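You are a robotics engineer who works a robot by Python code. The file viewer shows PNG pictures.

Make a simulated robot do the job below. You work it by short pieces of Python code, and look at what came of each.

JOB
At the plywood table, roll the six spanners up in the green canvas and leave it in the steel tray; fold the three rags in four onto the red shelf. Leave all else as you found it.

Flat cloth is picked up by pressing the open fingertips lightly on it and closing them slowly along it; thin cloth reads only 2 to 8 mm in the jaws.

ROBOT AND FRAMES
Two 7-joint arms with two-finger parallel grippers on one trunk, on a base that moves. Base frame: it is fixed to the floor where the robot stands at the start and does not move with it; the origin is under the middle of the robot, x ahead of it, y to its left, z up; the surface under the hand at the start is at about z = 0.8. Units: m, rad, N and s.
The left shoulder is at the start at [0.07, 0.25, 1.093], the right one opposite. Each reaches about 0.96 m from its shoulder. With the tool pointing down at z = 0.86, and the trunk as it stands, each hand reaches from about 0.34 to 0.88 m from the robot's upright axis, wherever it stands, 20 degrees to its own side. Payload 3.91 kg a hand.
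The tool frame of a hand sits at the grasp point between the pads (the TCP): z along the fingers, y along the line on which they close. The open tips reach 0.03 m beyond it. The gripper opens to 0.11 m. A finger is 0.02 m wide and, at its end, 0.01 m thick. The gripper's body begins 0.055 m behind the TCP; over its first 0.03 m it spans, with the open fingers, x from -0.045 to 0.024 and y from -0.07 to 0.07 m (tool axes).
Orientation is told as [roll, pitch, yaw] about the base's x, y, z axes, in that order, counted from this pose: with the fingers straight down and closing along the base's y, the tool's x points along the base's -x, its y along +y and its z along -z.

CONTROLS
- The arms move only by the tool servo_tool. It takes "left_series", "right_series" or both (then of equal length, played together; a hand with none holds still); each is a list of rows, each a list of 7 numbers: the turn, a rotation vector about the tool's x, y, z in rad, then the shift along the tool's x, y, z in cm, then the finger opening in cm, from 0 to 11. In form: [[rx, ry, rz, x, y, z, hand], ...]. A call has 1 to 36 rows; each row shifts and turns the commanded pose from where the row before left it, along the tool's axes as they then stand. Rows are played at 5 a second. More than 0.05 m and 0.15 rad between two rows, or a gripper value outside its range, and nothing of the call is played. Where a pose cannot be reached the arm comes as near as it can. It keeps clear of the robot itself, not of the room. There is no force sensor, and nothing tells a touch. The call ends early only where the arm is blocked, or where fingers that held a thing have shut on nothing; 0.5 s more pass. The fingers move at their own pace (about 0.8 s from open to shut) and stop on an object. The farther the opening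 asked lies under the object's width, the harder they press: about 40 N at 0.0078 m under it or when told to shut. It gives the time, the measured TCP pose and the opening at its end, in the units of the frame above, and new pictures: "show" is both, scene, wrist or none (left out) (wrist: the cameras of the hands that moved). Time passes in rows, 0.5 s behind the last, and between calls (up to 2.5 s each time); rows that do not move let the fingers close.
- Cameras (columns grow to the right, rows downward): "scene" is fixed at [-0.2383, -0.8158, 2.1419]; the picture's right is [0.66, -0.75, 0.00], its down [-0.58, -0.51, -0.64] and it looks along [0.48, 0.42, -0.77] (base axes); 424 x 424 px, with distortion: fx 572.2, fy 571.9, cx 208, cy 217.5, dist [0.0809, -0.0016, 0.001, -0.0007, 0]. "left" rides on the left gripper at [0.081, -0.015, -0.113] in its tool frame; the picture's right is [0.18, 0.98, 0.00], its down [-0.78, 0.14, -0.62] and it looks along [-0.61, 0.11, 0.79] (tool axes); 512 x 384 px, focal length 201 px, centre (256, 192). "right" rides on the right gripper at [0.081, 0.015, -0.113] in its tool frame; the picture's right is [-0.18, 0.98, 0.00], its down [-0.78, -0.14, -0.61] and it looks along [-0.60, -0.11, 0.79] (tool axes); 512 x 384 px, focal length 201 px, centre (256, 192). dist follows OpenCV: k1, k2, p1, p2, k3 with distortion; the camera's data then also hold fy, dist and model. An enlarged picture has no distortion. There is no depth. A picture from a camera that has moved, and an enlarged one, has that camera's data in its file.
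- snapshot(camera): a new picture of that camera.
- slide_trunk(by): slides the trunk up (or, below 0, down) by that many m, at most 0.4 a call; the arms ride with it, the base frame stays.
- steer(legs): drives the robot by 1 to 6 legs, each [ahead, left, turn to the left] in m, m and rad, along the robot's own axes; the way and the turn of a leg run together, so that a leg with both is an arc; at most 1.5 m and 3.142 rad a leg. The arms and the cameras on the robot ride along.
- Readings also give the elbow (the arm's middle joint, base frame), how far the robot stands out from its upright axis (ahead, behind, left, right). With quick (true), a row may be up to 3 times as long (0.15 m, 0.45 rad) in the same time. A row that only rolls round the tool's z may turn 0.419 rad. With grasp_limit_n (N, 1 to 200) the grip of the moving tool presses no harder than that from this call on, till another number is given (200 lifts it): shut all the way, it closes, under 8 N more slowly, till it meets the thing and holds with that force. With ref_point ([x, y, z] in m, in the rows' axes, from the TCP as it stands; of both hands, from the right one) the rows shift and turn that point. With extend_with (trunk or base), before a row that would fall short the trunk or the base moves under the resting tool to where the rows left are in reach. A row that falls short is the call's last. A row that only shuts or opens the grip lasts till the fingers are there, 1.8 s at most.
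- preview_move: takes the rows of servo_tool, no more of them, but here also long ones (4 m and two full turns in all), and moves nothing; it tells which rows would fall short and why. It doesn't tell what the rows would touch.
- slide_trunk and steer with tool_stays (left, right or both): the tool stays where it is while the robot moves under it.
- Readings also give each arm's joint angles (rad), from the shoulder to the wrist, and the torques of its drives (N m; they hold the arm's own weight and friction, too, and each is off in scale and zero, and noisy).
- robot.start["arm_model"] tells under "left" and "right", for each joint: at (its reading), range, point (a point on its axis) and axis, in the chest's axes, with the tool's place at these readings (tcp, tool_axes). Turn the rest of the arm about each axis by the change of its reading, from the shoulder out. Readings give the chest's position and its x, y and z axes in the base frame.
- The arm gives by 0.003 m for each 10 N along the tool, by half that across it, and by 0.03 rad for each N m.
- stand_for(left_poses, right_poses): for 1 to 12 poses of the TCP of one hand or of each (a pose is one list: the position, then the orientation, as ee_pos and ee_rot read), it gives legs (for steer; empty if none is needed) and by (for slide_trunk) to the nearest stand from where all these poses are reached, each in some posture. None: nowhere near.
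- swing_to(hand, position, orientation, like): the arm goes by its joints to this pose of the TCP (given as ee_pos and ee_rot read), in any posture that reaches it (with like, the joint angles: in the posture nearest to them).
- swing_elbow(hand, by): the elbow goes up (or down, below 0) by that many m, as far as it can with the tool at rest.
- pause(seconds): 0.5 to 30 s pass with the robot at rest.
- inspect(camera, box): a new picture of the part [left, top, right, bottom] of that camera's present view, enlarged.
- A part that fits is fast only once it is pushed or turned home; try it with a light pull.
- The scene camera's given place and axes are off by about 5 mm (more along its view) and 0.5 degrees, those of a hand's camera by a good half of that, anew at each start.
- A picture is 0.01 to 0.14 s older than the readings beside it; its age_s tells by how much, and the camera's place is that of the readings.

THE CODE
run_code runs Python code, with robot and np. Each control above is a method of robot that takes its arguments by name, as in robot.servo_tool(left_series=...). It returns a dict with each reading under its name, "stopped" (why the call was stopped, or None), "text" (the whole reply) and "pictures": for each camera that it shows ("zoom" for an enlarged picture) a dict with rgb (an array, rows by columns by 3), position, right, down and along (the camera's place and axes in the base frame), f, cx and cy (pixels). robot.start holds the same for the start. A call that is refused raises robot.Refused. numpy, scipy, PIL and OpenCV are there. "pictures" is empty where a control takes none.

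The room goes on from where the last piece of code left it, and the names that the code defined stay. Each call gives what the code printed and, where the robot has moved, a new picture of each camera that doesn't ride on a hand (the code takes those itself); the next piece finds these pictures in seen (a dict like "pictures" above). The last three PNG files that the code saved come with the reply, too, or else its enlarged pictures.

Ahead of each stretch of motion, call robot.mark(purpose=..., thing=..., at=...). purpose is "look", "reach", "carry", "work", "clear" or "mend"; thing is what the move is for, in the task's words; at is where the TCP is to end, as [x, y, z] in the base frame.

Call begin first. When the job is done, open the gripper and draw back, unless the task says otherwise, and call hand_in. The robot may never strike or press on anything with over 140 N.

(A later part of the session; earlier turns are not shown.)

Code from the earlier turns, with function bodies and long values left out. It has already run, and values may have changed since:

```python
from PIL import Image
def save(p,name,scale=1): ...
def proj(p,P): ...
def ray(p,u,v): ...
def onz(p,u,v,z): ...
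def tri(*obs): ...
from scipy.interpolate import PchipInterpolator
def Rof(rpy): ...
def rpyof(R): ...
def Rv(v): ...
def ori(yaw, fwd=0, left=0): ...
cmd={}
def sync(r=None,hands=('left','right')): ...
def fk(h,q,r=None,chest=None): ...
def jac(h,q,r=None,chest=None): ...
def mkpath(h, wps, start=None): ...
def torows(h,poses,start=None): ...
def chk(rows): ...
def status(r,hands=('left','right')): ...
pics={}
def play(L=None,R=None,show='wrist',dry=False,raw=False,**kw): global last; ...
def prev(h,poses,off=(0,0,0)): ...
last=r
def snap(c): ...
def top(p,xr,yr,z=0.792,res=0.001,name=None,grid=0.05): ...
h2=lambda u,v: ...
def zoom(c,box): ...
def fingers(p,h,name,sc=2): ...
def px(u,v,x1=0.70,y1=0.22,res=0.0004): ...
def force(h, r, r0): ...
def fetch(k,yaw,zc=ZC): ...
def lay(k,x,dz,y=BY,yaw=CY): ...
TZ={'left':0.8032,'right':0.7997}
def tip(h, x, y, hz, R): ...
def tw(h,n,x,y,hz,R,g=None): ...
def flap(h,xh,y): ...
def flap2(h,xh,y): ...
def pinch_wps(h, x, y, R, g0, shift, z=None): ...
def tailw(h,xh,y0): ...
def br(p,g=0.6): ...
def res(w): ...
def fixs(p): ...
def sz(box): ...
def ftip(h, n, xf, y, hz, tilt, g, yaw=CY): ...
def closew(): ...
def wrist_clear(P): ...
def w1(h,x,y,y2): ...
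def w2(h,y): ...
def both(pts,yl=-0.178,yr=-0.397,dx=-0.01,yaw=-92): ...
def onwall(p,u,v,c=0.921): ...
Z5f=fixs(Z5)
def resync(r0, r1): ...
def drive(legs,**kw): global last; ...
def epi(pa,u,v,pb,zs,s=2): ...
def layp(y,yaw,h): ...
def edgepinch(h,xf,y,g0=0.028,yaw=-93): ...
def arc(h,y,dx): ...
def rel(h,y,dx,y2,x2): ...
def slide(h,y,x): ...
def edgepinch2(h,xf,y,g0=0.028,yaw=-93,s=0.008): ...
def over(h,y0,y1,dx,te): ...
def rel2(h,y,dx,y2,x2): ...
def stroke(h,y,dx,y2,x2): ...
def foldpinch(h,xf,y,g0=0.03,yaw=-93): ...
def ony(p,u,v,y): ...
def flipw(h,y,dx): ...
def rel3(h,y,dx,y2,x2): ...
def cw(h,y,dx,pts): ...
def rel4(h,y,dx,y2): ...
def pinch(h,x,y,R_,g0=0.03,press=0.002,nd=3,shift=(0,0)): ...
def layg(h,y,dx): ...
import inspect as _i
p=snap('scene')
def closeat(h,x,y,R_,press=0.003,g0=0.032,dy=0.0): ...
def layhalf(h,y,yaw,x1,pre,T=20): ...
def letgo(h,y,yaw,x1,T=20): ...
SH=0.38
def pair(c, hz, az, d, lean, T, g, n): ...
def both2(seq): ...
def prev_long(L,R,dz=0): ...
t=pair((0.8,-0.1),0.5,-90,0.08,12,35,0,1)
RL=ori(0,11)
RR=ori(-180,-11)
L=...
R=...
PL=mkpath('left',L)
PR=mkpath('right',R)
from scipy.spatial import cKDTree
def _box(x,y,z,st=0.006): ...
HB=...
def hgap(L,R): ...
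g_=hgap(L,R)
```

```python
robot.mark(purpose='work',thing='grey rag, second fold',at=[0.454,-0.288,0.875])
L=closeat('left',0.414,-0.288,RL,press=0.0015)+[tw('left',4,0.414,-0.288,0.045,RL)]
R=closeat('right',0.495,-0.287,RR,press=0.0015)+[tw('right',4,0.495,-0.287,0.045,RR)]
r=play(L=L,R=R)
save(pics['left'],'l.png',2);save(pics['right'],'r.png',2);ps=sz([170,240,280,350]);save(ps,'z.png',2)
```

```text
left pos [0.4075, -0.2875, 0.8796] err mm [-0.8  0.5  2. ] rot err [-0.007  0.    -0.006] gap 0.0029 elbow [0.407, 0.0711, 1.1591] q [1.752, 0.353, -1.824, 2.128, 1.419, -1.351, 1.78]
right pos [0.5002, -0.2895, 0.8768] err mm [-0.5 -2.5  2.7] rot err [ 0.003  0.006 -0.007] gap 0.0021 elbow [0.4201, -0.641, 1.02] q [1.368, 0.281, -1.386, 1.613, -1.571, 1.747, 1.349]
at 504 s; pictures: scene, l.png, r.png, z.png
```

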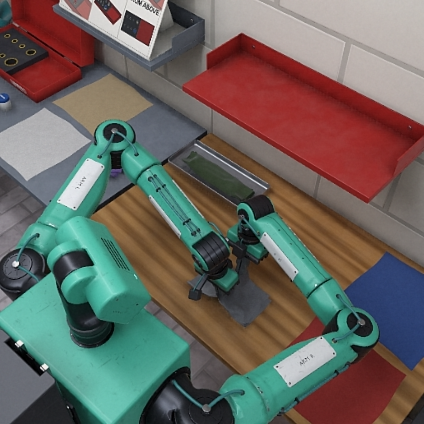

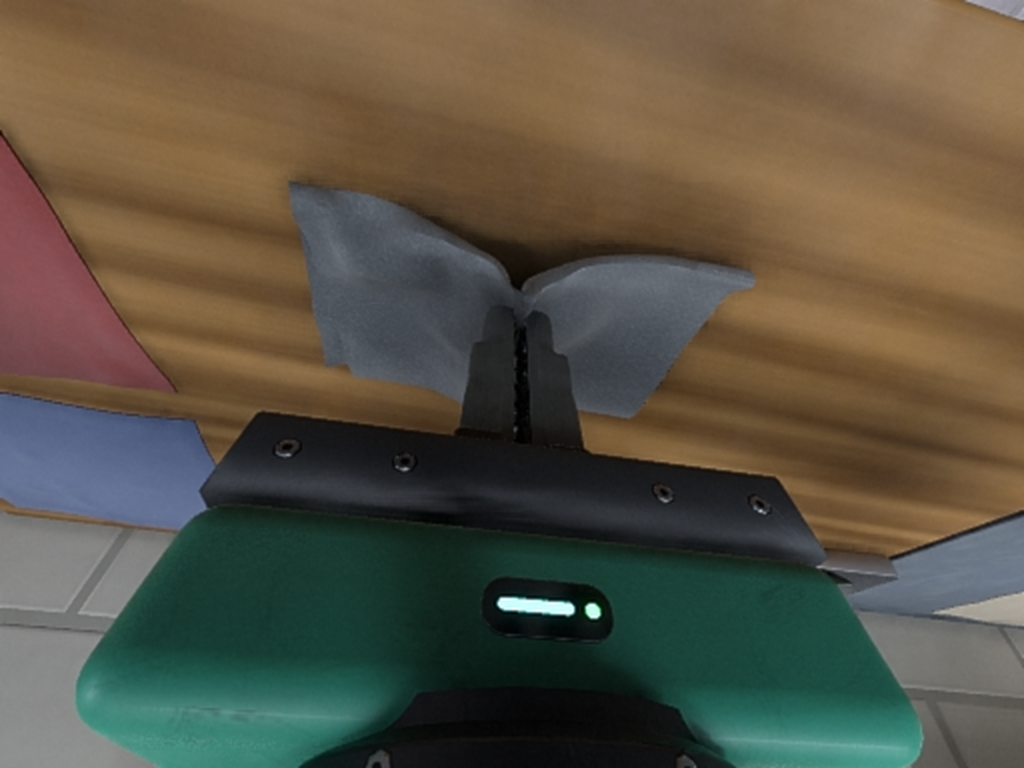

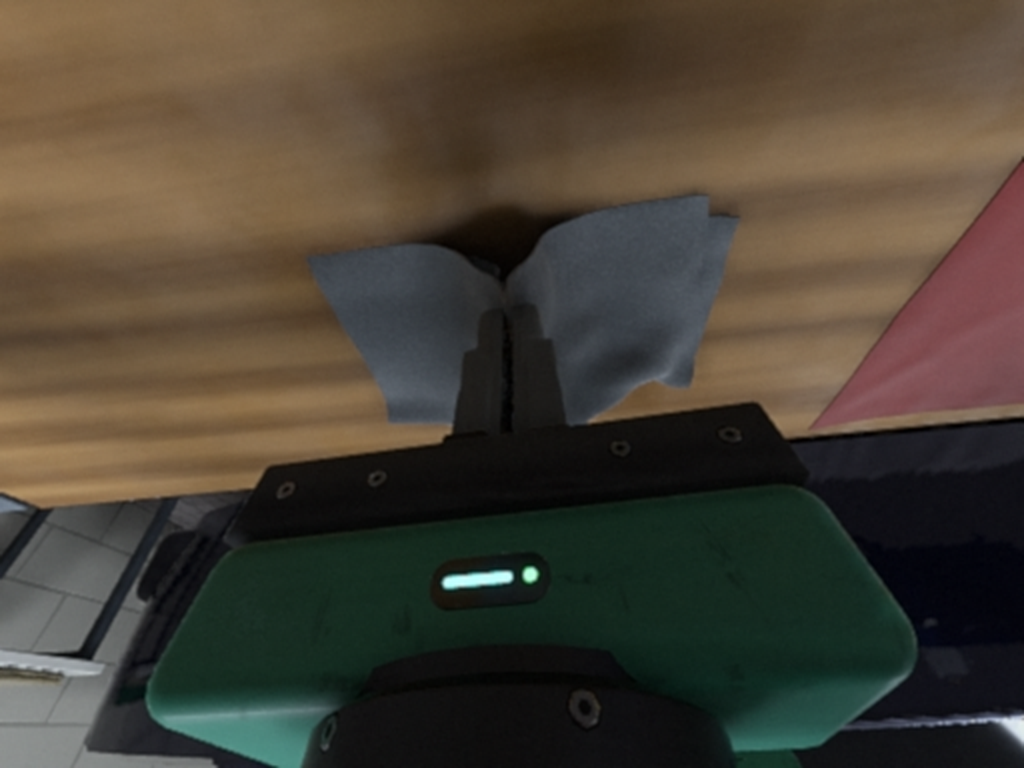

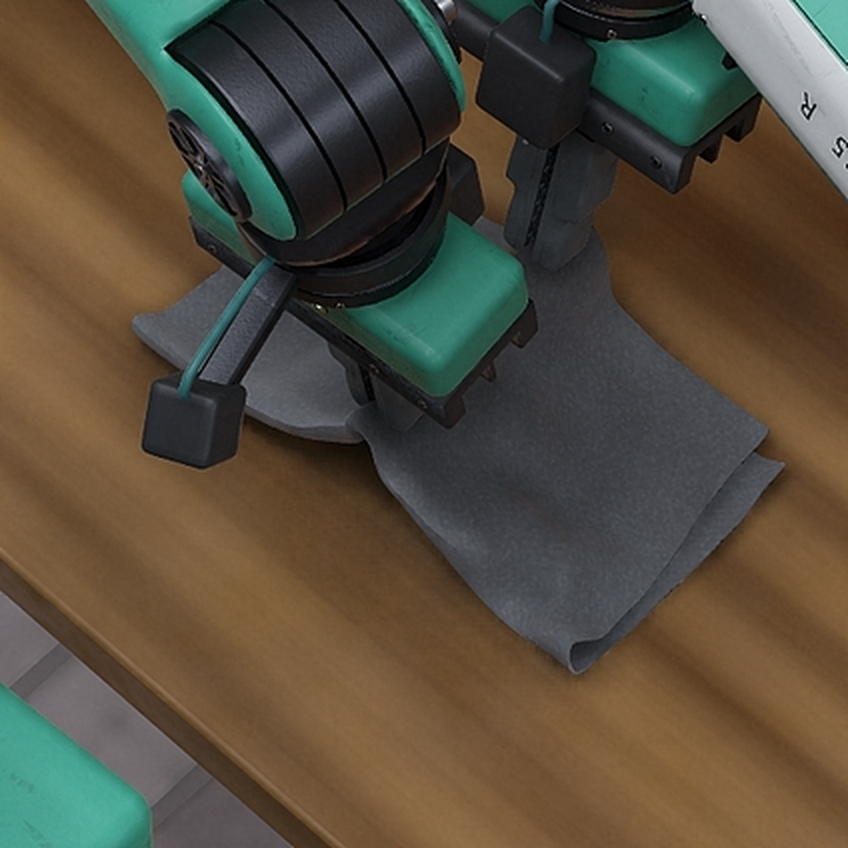

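```python
def show(z_,n_,g=0.7,s=2):
    o=br(z_,g);im=o['rgb'] if isinstance(o,dict) else o
    Image.fromarray(im).resize((int(im.shape[1]*s),int(im.shape[0]*s)),Image.BICUBIC).save(n_+'.png')
show(zoom('right',[205,95,305,175]),'za',0.55);show(zoom('left',[210,105,310,185]),'zb',0.6)
```

```text
at 504 s; pictures: za.png, zb.png
```

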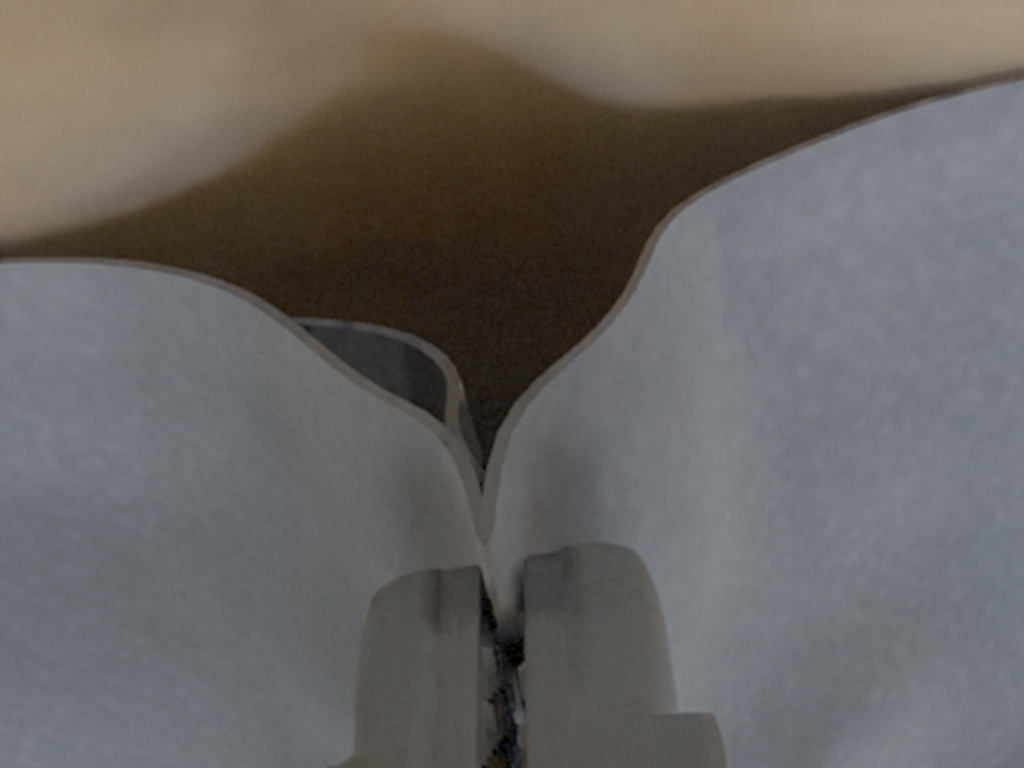

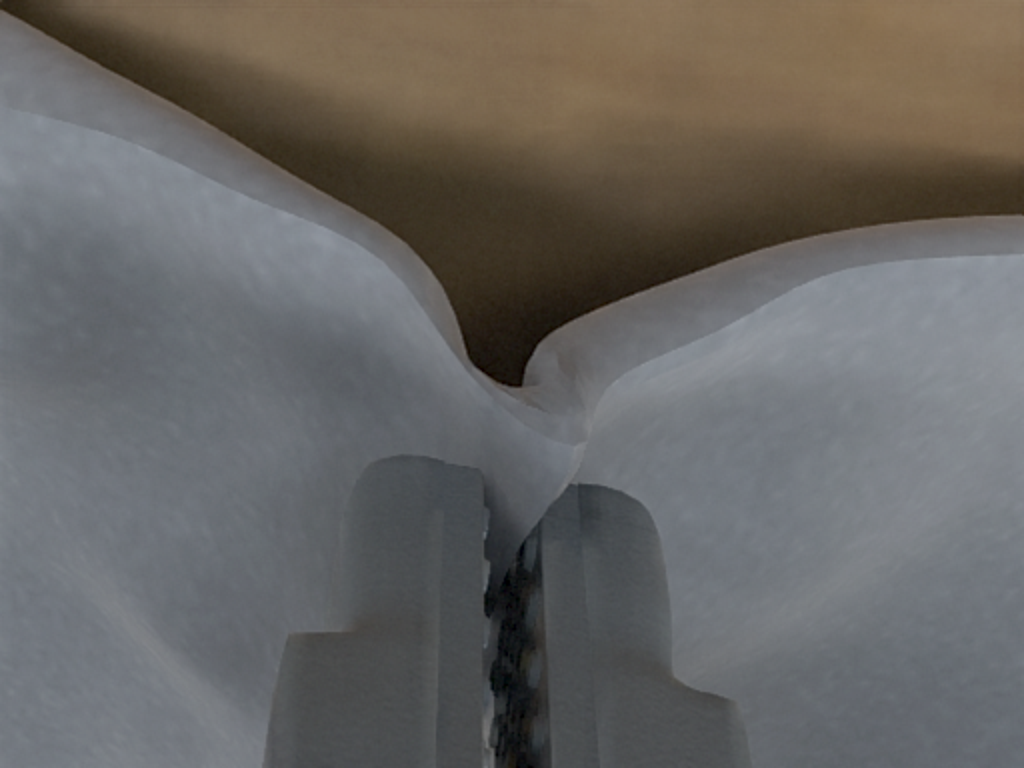

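```python
def ppath(keys):
    # keys: (n, cx, cy, hz, az, d, lean, T, g); first key is the start (n ignored)
    T_=np.cumsum([0]+[k[0] for k in keys[1:]]);V=np.array([k[1:] for k in keys],float);t=np.arange(1,T_[-1]+1)
    P=PchipInterpolator(T_,V)(t)
    for j in (3,6,7): P[:,j]=np.interp(t,T_,V[:,j])
    seq=[pair((v[0],v[1]),v[2],v[3],v[4],v[5],v[6],float(v[7]),1) for v in P]
    return both2(seq)
K=[(0,0.4545,-0.2875,0.045,0,0.081,11,0,0),(4,0.4545,-0.2875,0.135,-4,0.080,12,0,0),(13,0.52,-0.24,0.23,-90,0.078,13,30,0)]
L,R=ppath(K)
print(min(hgap(L,R)),wrist_clear(mkpath('left',L)),wrist_clear(mkpath('right',R)))
r=play(L=L,R=R,dry=True)
# what follows with the trunk up
for up in (0.25,0.3):
  for ys in (-0.09,):
    for T in (35,45):
        seq=[pair((0.4545,-0.2875),0.135,-4,0.08,12,0,0,1),pair((0.49,-0.26),0.2,-45,0.08,12,15,0,1),pair((0.52,-0.24),0.23,-90,0.078,13,30,0,1),pair((0.70,(ys-0.24)/2),SH+0.16-up,-90,0.078,13,T,0,1),pair((0.855,ys),SH+0.14-up,-90,0.078,13,T,0,1),pair((0.70,ys),SH+0.01-up,-90,0.078,13,T,0,1)]
        print(up,ys,T);prev_long(*both2(seq))
```

```text
0.017 0.121 0.052
17 {'left_series': (np.float64(0.123), np.float64(2.65)), 'right_series': (np.float64(0.122), np.float64(2.65))}
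every row is in reach
0.25 -0.09 35
right hand would fall short: row 5 (row 5: joint 2 at its end (1 is at the shoulder); short by 0.033 m and 0.0 rad; another posture of the arm reaches the last pose; with extend_with the robot looks for a place from which the rows are in reach)
0.25 -0.09 45
every row is in reach
0.3 -0.09 35
right hand would fall short: row 5 (row 5: joint 2 at its end (1 is at the shoulder); short by 0.024 m and 0.0 rad; another posture of the arm reaches the last pose; with extend_with the robot looks for a place from which the rows are in reach)
0.3 -0.09 45
every row is in reach
at 504 s; pictures: scene
```

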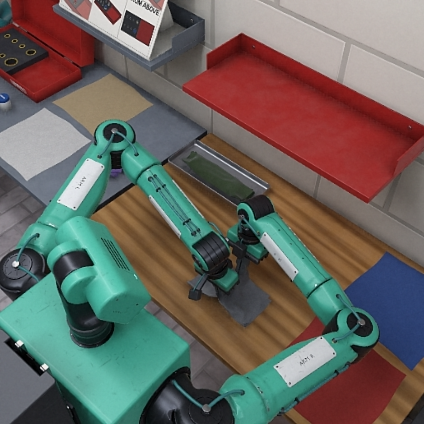

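```python
robot.mark(purpose='carry',thing='grey rag, folded in four',at=[0.50,-0.23,1.09])
K=[(0,0.4545,-0.2875,0.045,0,0.081,11,0,0),(4,0.4545,-0.2875,0.135,-4,0.080,12,0,0),(13,0.53,-0.23,0.26,-90,0.078,13,32,0)]
L,R=ppath(K)
print(min(hgap(L,R)),wrist_clear(mkpath('left',L)),wrist_clear(mkpath('right',R)))
r=play(L=L,R=R,dry=True)
if 'every row' in r['text']:
    r=play(L=L,R=R)
    show(zoom('left',[176,60,336,200]),'l',0.7);show(zoom('right',[176,60,336,200]),'r',0.7);save(seen['scene'] if False else snap('scene'),'z.png',2)
```

```text
0.017 0.114 0.048
17 {'left_series': (np.float64(0.124), np.float64(2.57)), 'right_series': (np.float64(0.123), np.float64(2.57))}
every row is in reach
left pos [0.513, -0.1843, 1.0901] err mm [-1.5 -0.   2.1] rot err [-0.005 -0.005  0.003] gap 0.0029 elbow [0.3091, 0.213, 1.207] q [1.955, 0.764, -1.564, 2.101, 1.452, -1.307, -0.244]
right pos [0.5144, -0.2788, 1.0877] err mm [-0.1 -3.1  3.2] rot err [ 0.002  0.003 -0.008] gap 0.0023 elbow [0.422, -0.6609, 1.0981] q [1.56, 0.328, -1.134, 1.946, -1.986, 1.737, 3.007]
at 509 s; pictures: scene, l.png, r.png, z.png
```

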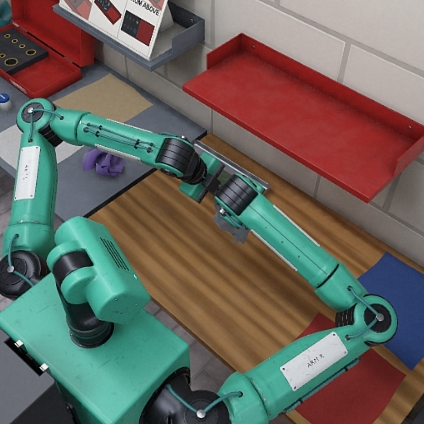

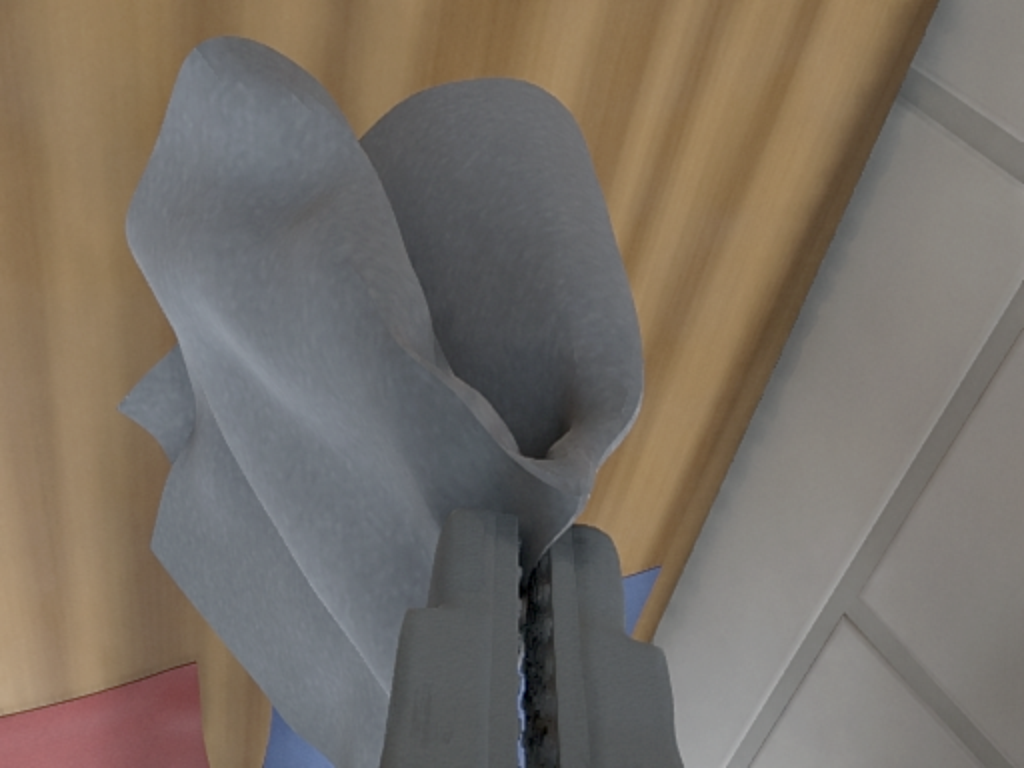

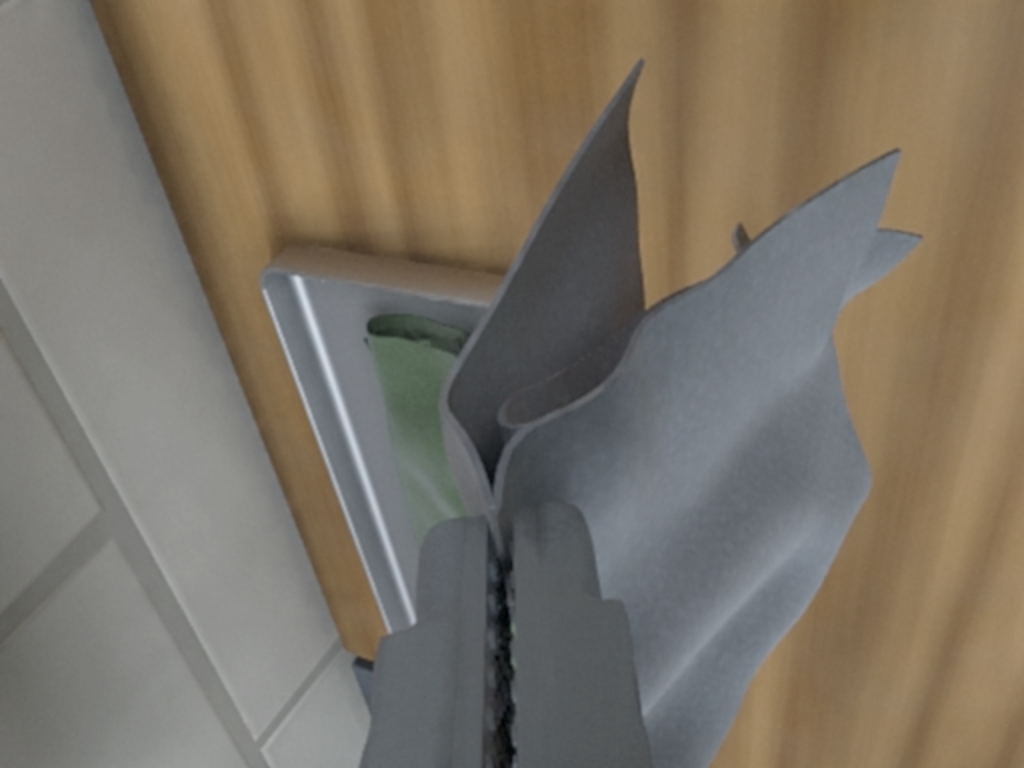

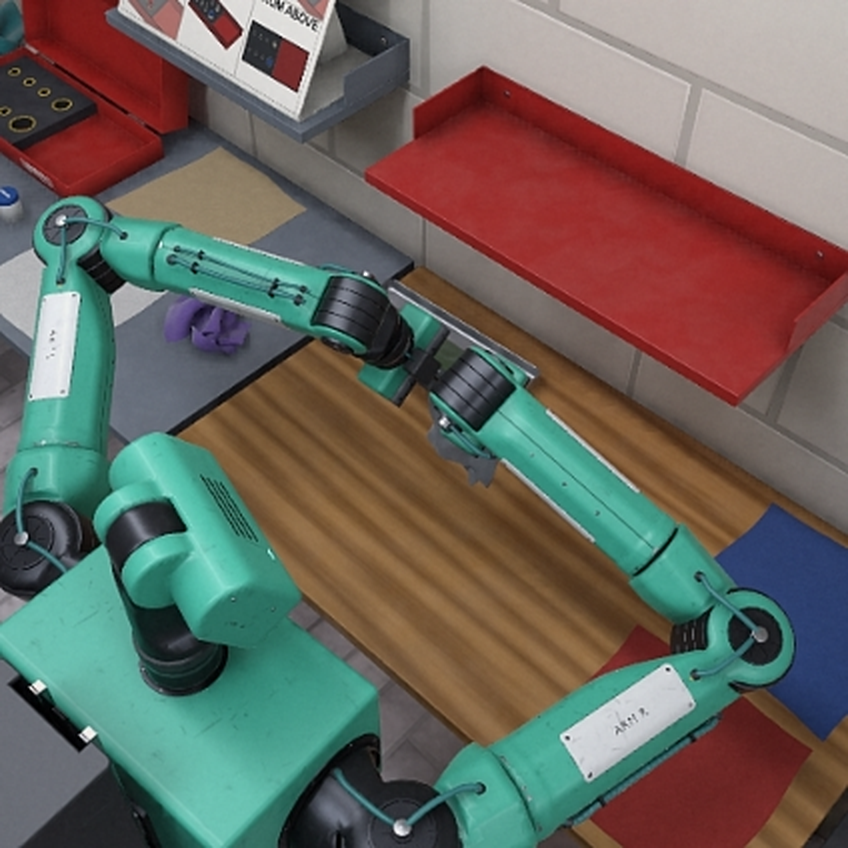

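```python
show(sz([195,185,265,255]),'z',0.7);show(zoom('right',[215,100,295,170]),'r',0.6);show(snap('left'),'l',0.8)
```

```text
at 509 s; pictures: z.png, r.png, l.png
```

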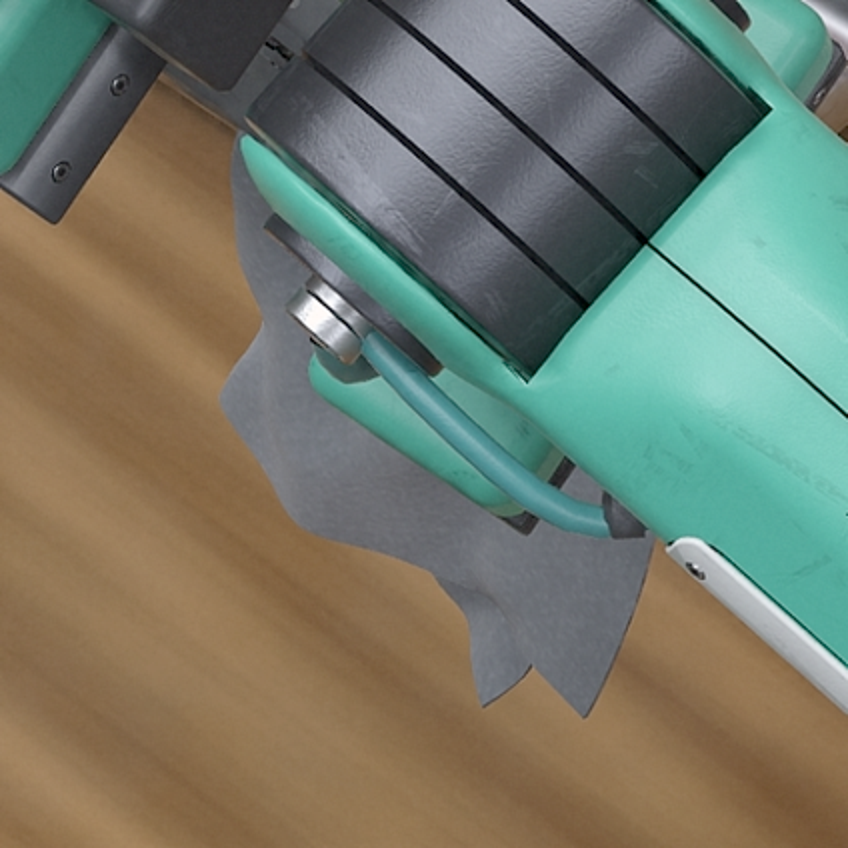

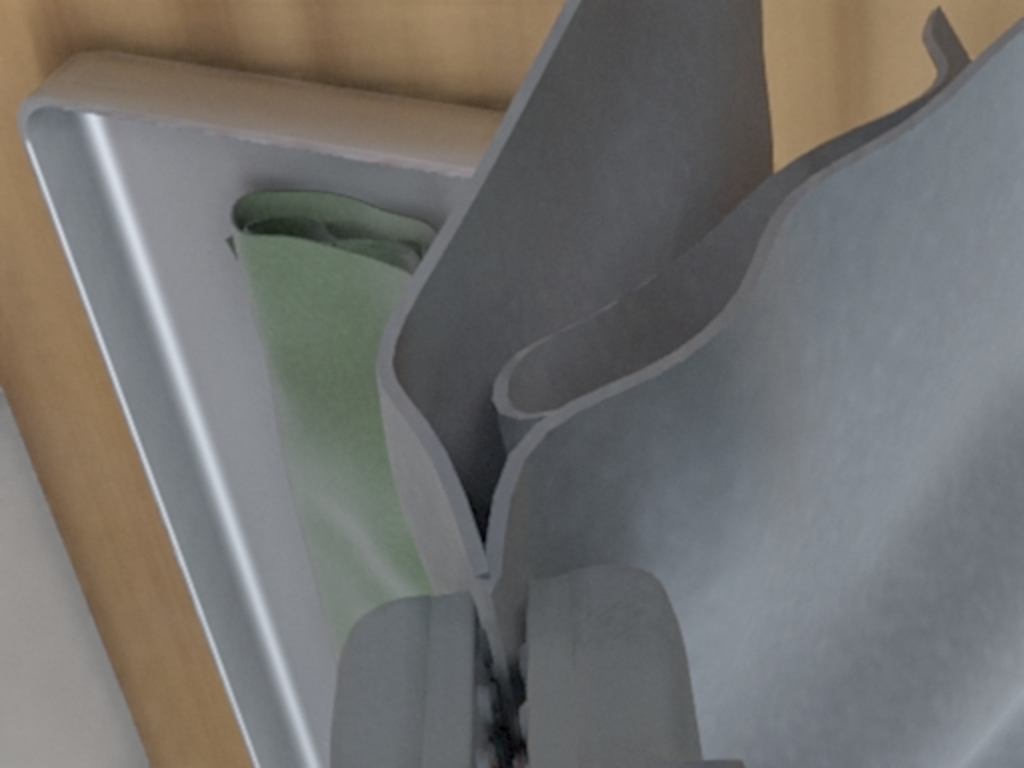

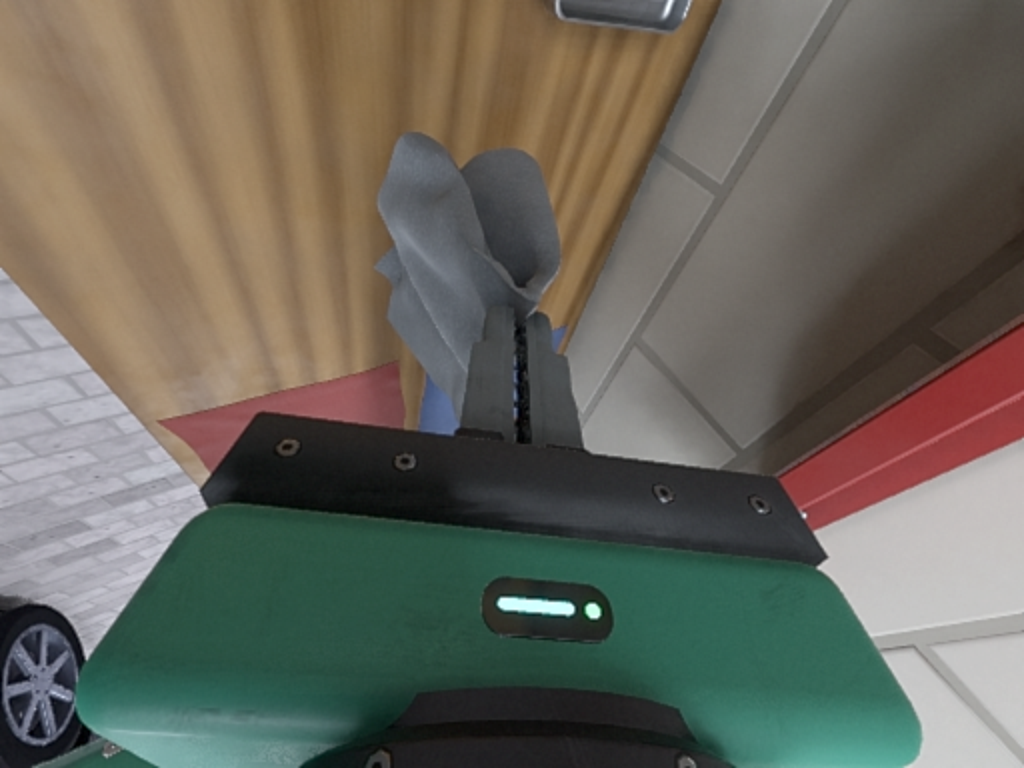

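```python
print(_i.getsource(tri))
zl=zoom('left',[176,60,336,200]);zr=zoom('right',[176,60,336,200]);zs=sz([195,185,265,255])
for nm_,l_,r_,s_ in [('outer near corner',(153,548),(898,150),(586,716)),('inner near corner',(122,408),(920,237),(485,707))]:
    print(nm_,tri([(zl,l_[0]/2,l_[1]/2),(zr,r_[0]/2,r_[1]/2),(zs,s_[0]/2,s_[1]/2)]) if True else '')
```

```text
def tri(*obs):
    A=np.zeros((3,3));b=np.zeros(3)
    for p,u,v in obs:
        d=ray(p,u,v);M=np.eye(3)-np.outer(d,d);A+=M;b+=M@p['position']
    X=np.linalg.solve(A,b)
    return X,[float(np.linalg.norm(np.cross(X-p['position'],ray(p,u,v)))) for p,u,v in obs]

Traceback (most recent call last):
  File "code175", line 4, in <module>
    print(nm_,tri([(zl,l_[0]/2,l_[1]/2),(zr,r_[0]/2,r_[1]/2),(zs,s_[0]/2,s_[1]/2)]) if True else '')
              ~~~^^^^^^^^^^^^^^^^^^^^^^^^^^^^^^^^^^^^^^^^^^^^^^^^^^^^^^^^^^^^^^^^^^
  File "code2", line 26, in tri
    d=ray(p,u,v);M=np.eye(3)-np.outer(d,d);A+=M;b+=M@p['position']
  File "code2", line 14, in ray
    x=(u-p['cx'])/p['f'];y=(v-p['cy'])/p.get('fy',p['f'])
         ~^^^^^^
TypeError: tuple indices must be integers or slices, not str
at 509 s; pictures: 600_zoom.png, 601_zoom.png, 602_zoom.png
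```

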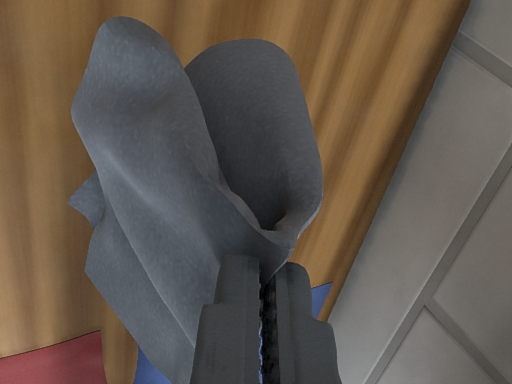

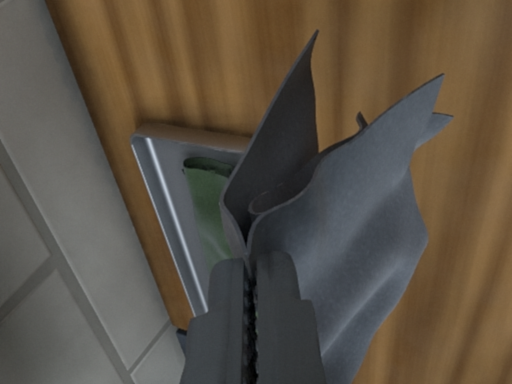

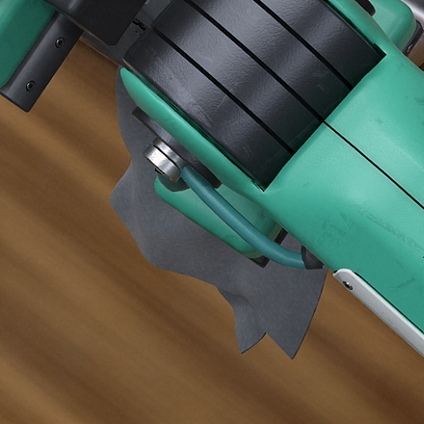

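```python
for nm_,l_,r_,s_ in [('outer near corner',(153,548),(898,150),(586,716)),('inner near corner',(122,408),(920,237),(485,707))]:
    print(nm_,tri((zl,l_[0]/2,l_[1]/2),(zr,r_[0]/2,r_[1]/2),(zs,s_[0]/2,s_[1]/2)))
print('near fold-end',tri((zl,205/2,42/2),(zs,221/2,400/2)))
print('near bulge',tri((zl,128/2,230/2),(zr,870/2,480/2),(zs,300/2,527/2)))
```

```text
outer near corner (array([ 0.50867628, -0.28114451,  0.95316598]), [0.0016178211080920988, 0.0008500865280613365, 0.0024126660109001475])
inner near corner (array([ 0.50901039, -0.25367971,  0.93302351]), [0.0008279627596436826, 0.001766545122707406, 0.0022512191766767852])
near fold-end (array([ 0.52557542, -0.16419247,  0.95499254]), [0.0009007037849317522, 0.0009007037849319113])
near bulge (array([ 0.51058072, -0.20011286,  0.94908571]), [0.0008005079007404665, 0.0023975300492560248, 0.0029221359555807714])
at 509 s; pictures: none, as the robot has not moved
```

```python
robot.mark(purpose='carry',thing='grey rag to the red shelf',at=[0.514,-0.23,1.37])
r0=last;r=robot.slide_trunk(by=0.28);last=r;resync(r0,r);status(r);print(r['chest position'])
pl=snap('left');pr=snap('right');save(pl,'l.png',2);save(pr,'r.png',2)
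```

```text
left pos [0.5146, -0.1829, 1.3687] err mm [-1.5 -0.   2.1] rot err [-0.005 -0.003 -0.003] gap 0.0029 elbow [0.308, 0.214, 1.4891] q [1.958, 0.77, -1.574, 2.103, 1.454, -1.295, -0.251]
right pos [0.5154, -0.2778, 1.3662] err mm [-0.1 -3.1  3.2] rot err [ 0.001  0.006 -0.007] gap 0.0023 elbow [0.4219, -0.66, 1.3769] q [1.553, 0.326, -1.133, 1.95, -1.99, 1.738, 3.005]
[-0.0302, -0.3022, 1.3745]
at 514 s; pictures: scene, l.png, r.png
```

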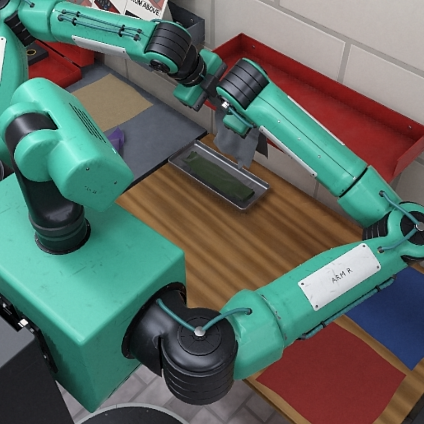

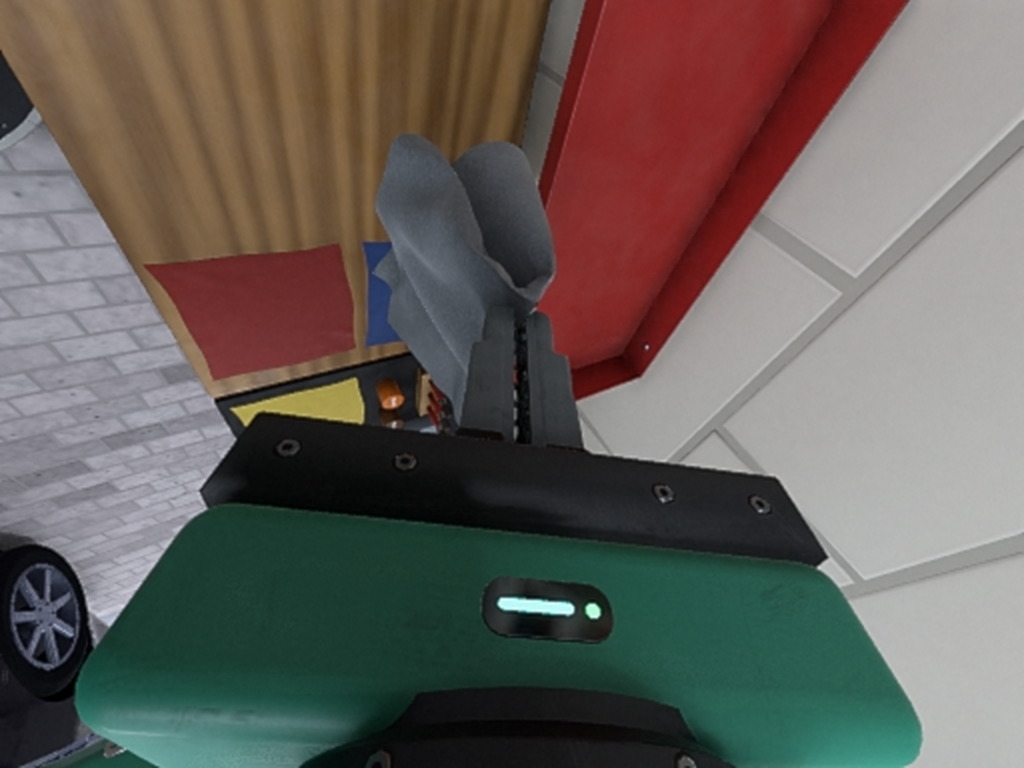

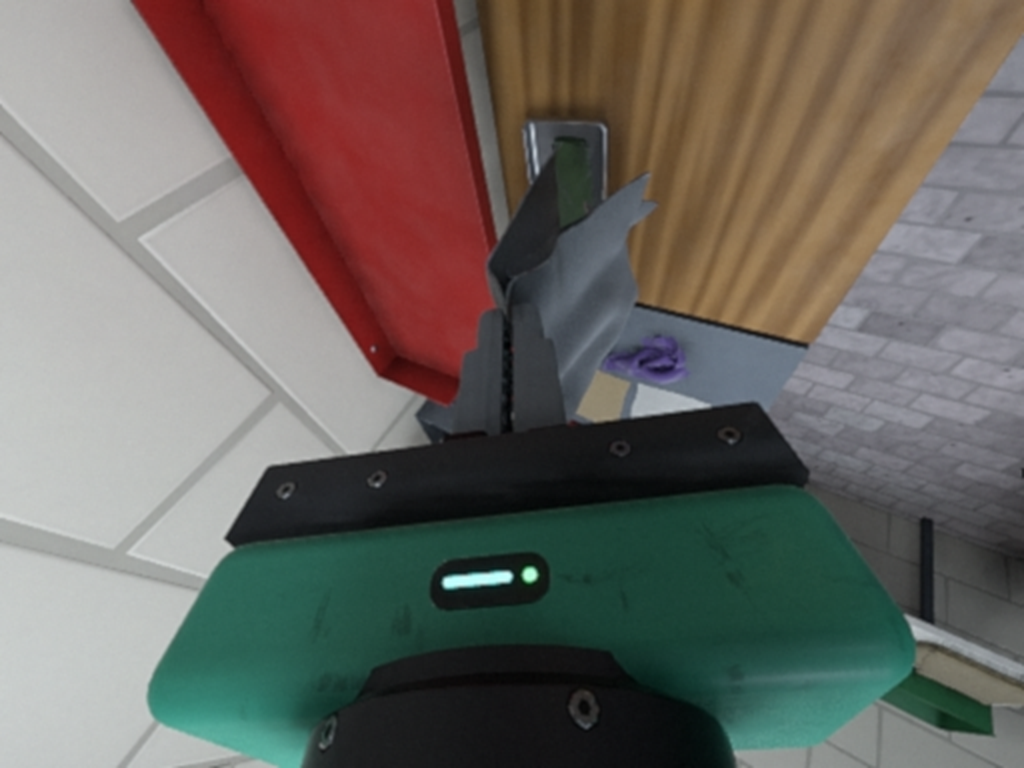

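```python
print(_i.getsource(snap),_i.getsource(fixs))
zl=zoom('left',[280,150,340,205]);zr=zoom('right',[175,155,240,210])
show(zl,'zl',0.7);show(zr,'zr',0.7)
show(Z5f,'zs',0.8)
```

```text
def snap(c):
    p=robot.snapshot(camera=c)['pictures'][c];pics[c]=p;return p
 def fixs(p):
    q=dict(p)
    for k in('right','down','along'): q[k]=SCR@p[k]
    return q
at 514 s; pictures: zl.png, zr.png, zs.png
```

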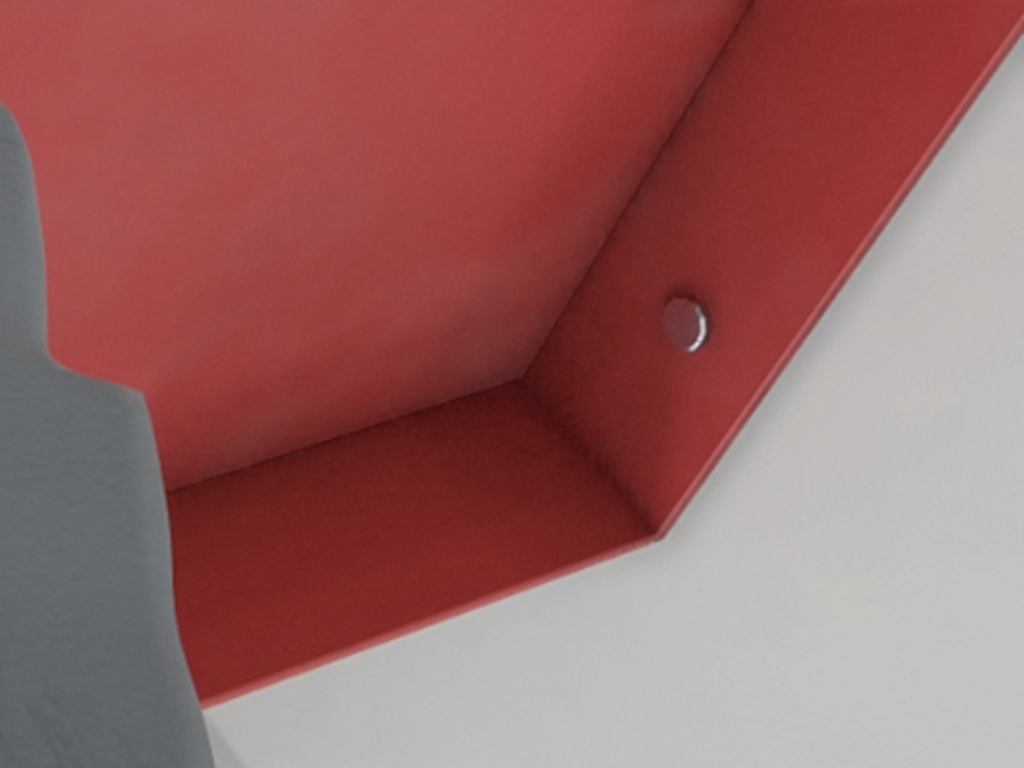

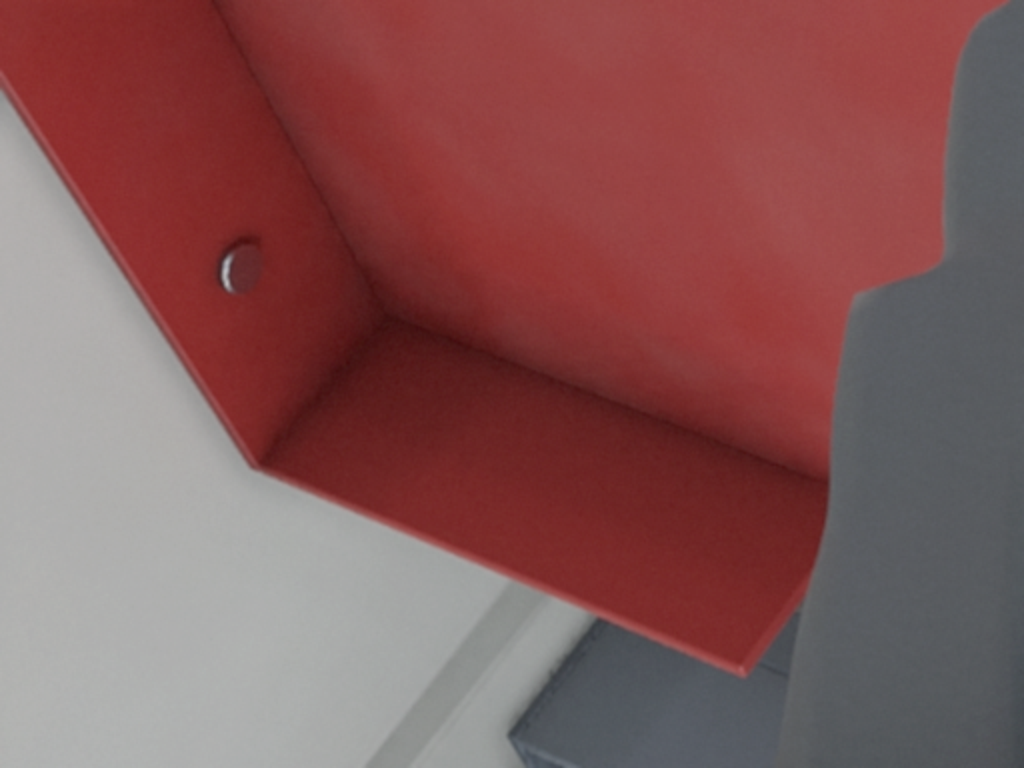

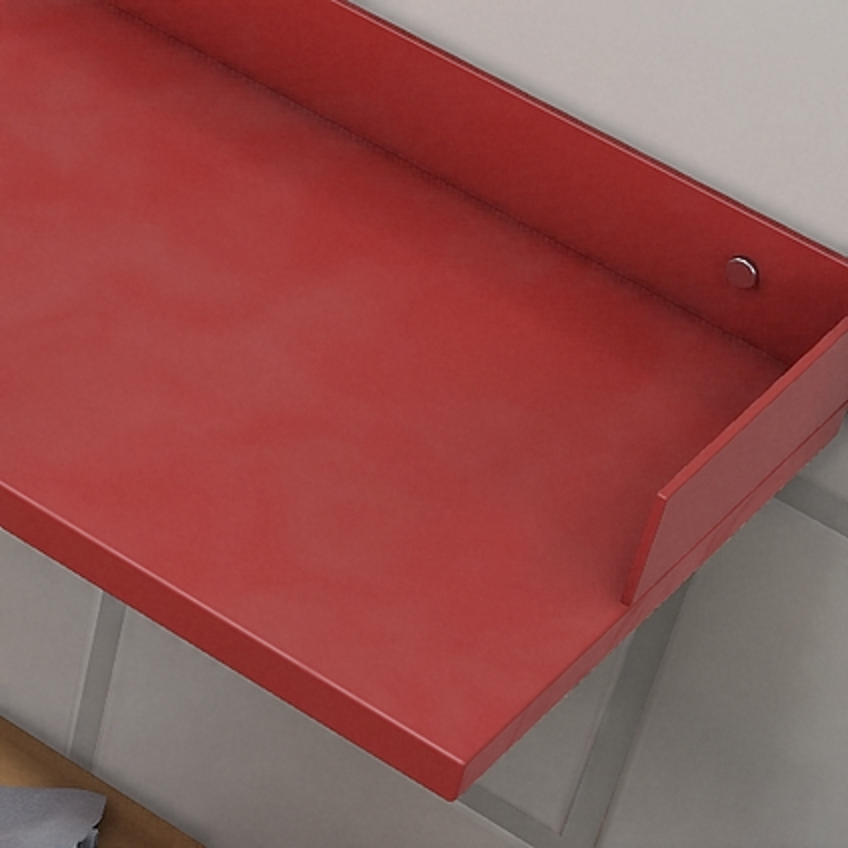

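```python
X,e=tri((zl,682/2,324/2),(Z5f,740/2,273/2));print('screw R',X.round(4),np.round(e,4))
pf=fixs(p)
XL,e=tri((zr,245/2,268/2),(pf,507/2,94/2));print('screw L',XL.round(4),np.round(e,4))
XT,e=tri((zr,745/2,672/2),(pf,414/2,102/2));print('left wall top front',XT.round(4),np.round(e,4))
# back plane through the screws (screw face ~3 mm proud)
d=(XL-X);d[2]=0;d/=np.linalg.norm(d);n=np.array([d[1],-d[0],0]);print(n)
def onpl(q,u,v,P0,n):
    w=ray(q,u,v);return q['position']+w*((P0-q['position'])@n)/(w@n)
print(onpl(zl,522/2,377/2,X+0.003*n,n).round(4),onpl(zr,388/2,316/2,XL+0.003*n,n).round(4),onpl(Z5f,600/2,263/2,X+0.003*n,n).round(4))
for zf in (1.175,1.18,1.185):
    print(zf,[onz(q,u/2,v/2,zf).round(3) for q,u,v in((Z5f,463,763),(Z5f,0,483),(pl,607,0),(pl,548,205),(pr,437,0),(pr,488,255))])
```

```text
screw R [ 0.897  -0.4758  1.2072] [0.0023 0.0023]
screw L [0.9446 0.0454 1.1864] [0.0029 0.0029]
left wall top front [0.808  0.1077 1.2104] [0.0068 0.0068]
[ 0.99585071 -0.09100197  0.        ]
[ 0.8961 -0.5186  1.183 ] [0.9527 0.1008 1.1536] [ 0.9047 -0.4245  1.1749]
1.175 [array([ 0.661, -0.513,  1.175]), array([ 0.67 , -0.327,  1.175]), array([ 0.681, -0.115,  1.175]), array([ 0.675, -0.247,  1.175]), array([ 0.66 , -0.347,  1.175]), array([ 0.671, -0.169,  1.175])]
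1.18 [array([ 0.656, -0.515,  1.18 ]), array([ 0.665, -0.329,  1.18 ]), array([ 0.676, -0.114,  1.18 ]), array([ 0.671, -0.244,  1.18 ]), array([ 0.656, -0.348,  1.18 ]), array([ 0.667, -0.173,  1.18 ])]
1.185 [array([ 0.651, -0.516,  1.185]), array([ 0.661, -0.332,  1.185]), array([ 0.672, -0.113,  1.185]), array([ 0.667, -0.24 ,  1.185]), array([ 0.652, -0.349,  1.185]), array([ 0.663, -0.177,  1.185])]
at 514 s; pictures: none, as the robot has not moved
```

```python
def pstate():
    tl=cmd['left'][0]+0.03*cmd['left'][1][:,2];tr_=cmd['right'][0]+0.03*cmd['right'][1][:,2]
    c=(tl+tr_)/2;return c[0],c[1],c[2]-(TZ['left']+TZ['right'])/2,np.linalg.norm((tl-tr_)[:2])
cx_,cy_,hz_,d_=pstate();print(pstate())
robot.mark(purpose='carry',thing='grey rag to the red shelf',at=[0.845,-0.095,1.35])
K=[(0,cx_,cy_,hz_,-90,d_,13,32,0),(6,0.70,-0.15,0.545,-89,0.078,13,40,0),(8,0.868,-0.095,SH+0.152,-90,0.078,13,45,0)]
L,R=ppath(K);print(min(hgap(L,R)))
r=play(L=L,R=R,dry=True)
if 'every row' in r['text']:
    pl0,pr0=pl,pr
    r=play(L=L,R=R);pl=snap('left');pr=snap('right');save(pl,'l.png',2);save(pr,'r.png',2)
```

```text
(np.float64(0.5313), np.float64(-0.2288), np.float64(0.5385499999999999), np.float64(0.07840229588475076))
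0.02
14 {'left_series': (np.float64(0.023), np.float64(3.36)), 'right_series': (np.float64(0.023), np.float64(3.44))}
right hand would fall short: row 14 (row 14: joint 2 at its end (1 is at the shoulder); short by 0.008 m and 0.0 rad; the last pose is in reach with the trunk moved by 0.1 m; with extend_with the robot looks for a place from which the rows are in reach)
at 514 s; pictures: scene
```

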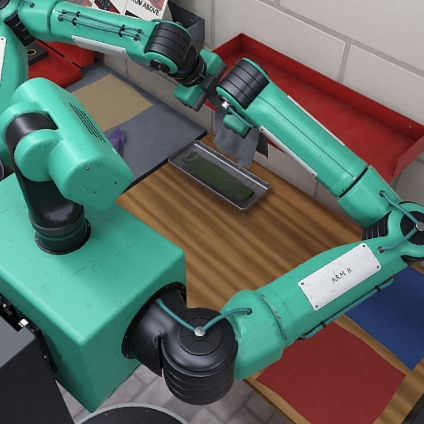

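```python
YS=-0.105
K=[(0,cx_,cy_,hz_,-90,d_,13,32,0),(6,0.70,-0.155,0.545,-89,0.078,13,42,0),(8,0.86,YS,SH+0.15,-90,0.078,13,50,0)]
K2=K+[(2,0.848,YS,SH+0.125,-90,0.078,13,50,0),(7,0.745,YS,SH+0.035,-90,0.078,13,45,0),(3,0.715,YS,SH+0.016,-90,0.078,13,42,0)]
L,R=ppath(K2);r=play(L=L,R=R,dry=True)
if 'every row' in r['text']:
    L,R=ppath(K);pl0,pr0=pl,pr
    r=play(L=L,R=R);pl=snap('left');pr=snap('right');save(pl,'l.png',2);save(pr,'r.png',2)
```

```text
26 {'left_series': (np.float64(0.029), np.float64(3.34)), 'right_series': (np.float64(0.029), np.float64(3.42))}
every row is in reach
left pos [0.8361, -0.0607, 1.3563] err mm [-1.5 -1.4  4.3] rot err [ 0.002 -0.003 -0.001] gap 0.0029 elbow [0.3658, 0.16, 1.43] q [1.738, 0.6, -1.585, 1.171, 1.374, -0.838, -1.016]
right pos [0.8373, -0.1567, 1.352] err mm [-0.3 -6.   3.5] rot err [-0.     0.007 -0.008] gap 0.0023 elbow [0.422, -0.446, 1.4001] q [1.621, -0.211, -1.239, 0.593, -2.276, 1.018, 2.356]
at 519 s; pictures: scene, l.png, r.png
```

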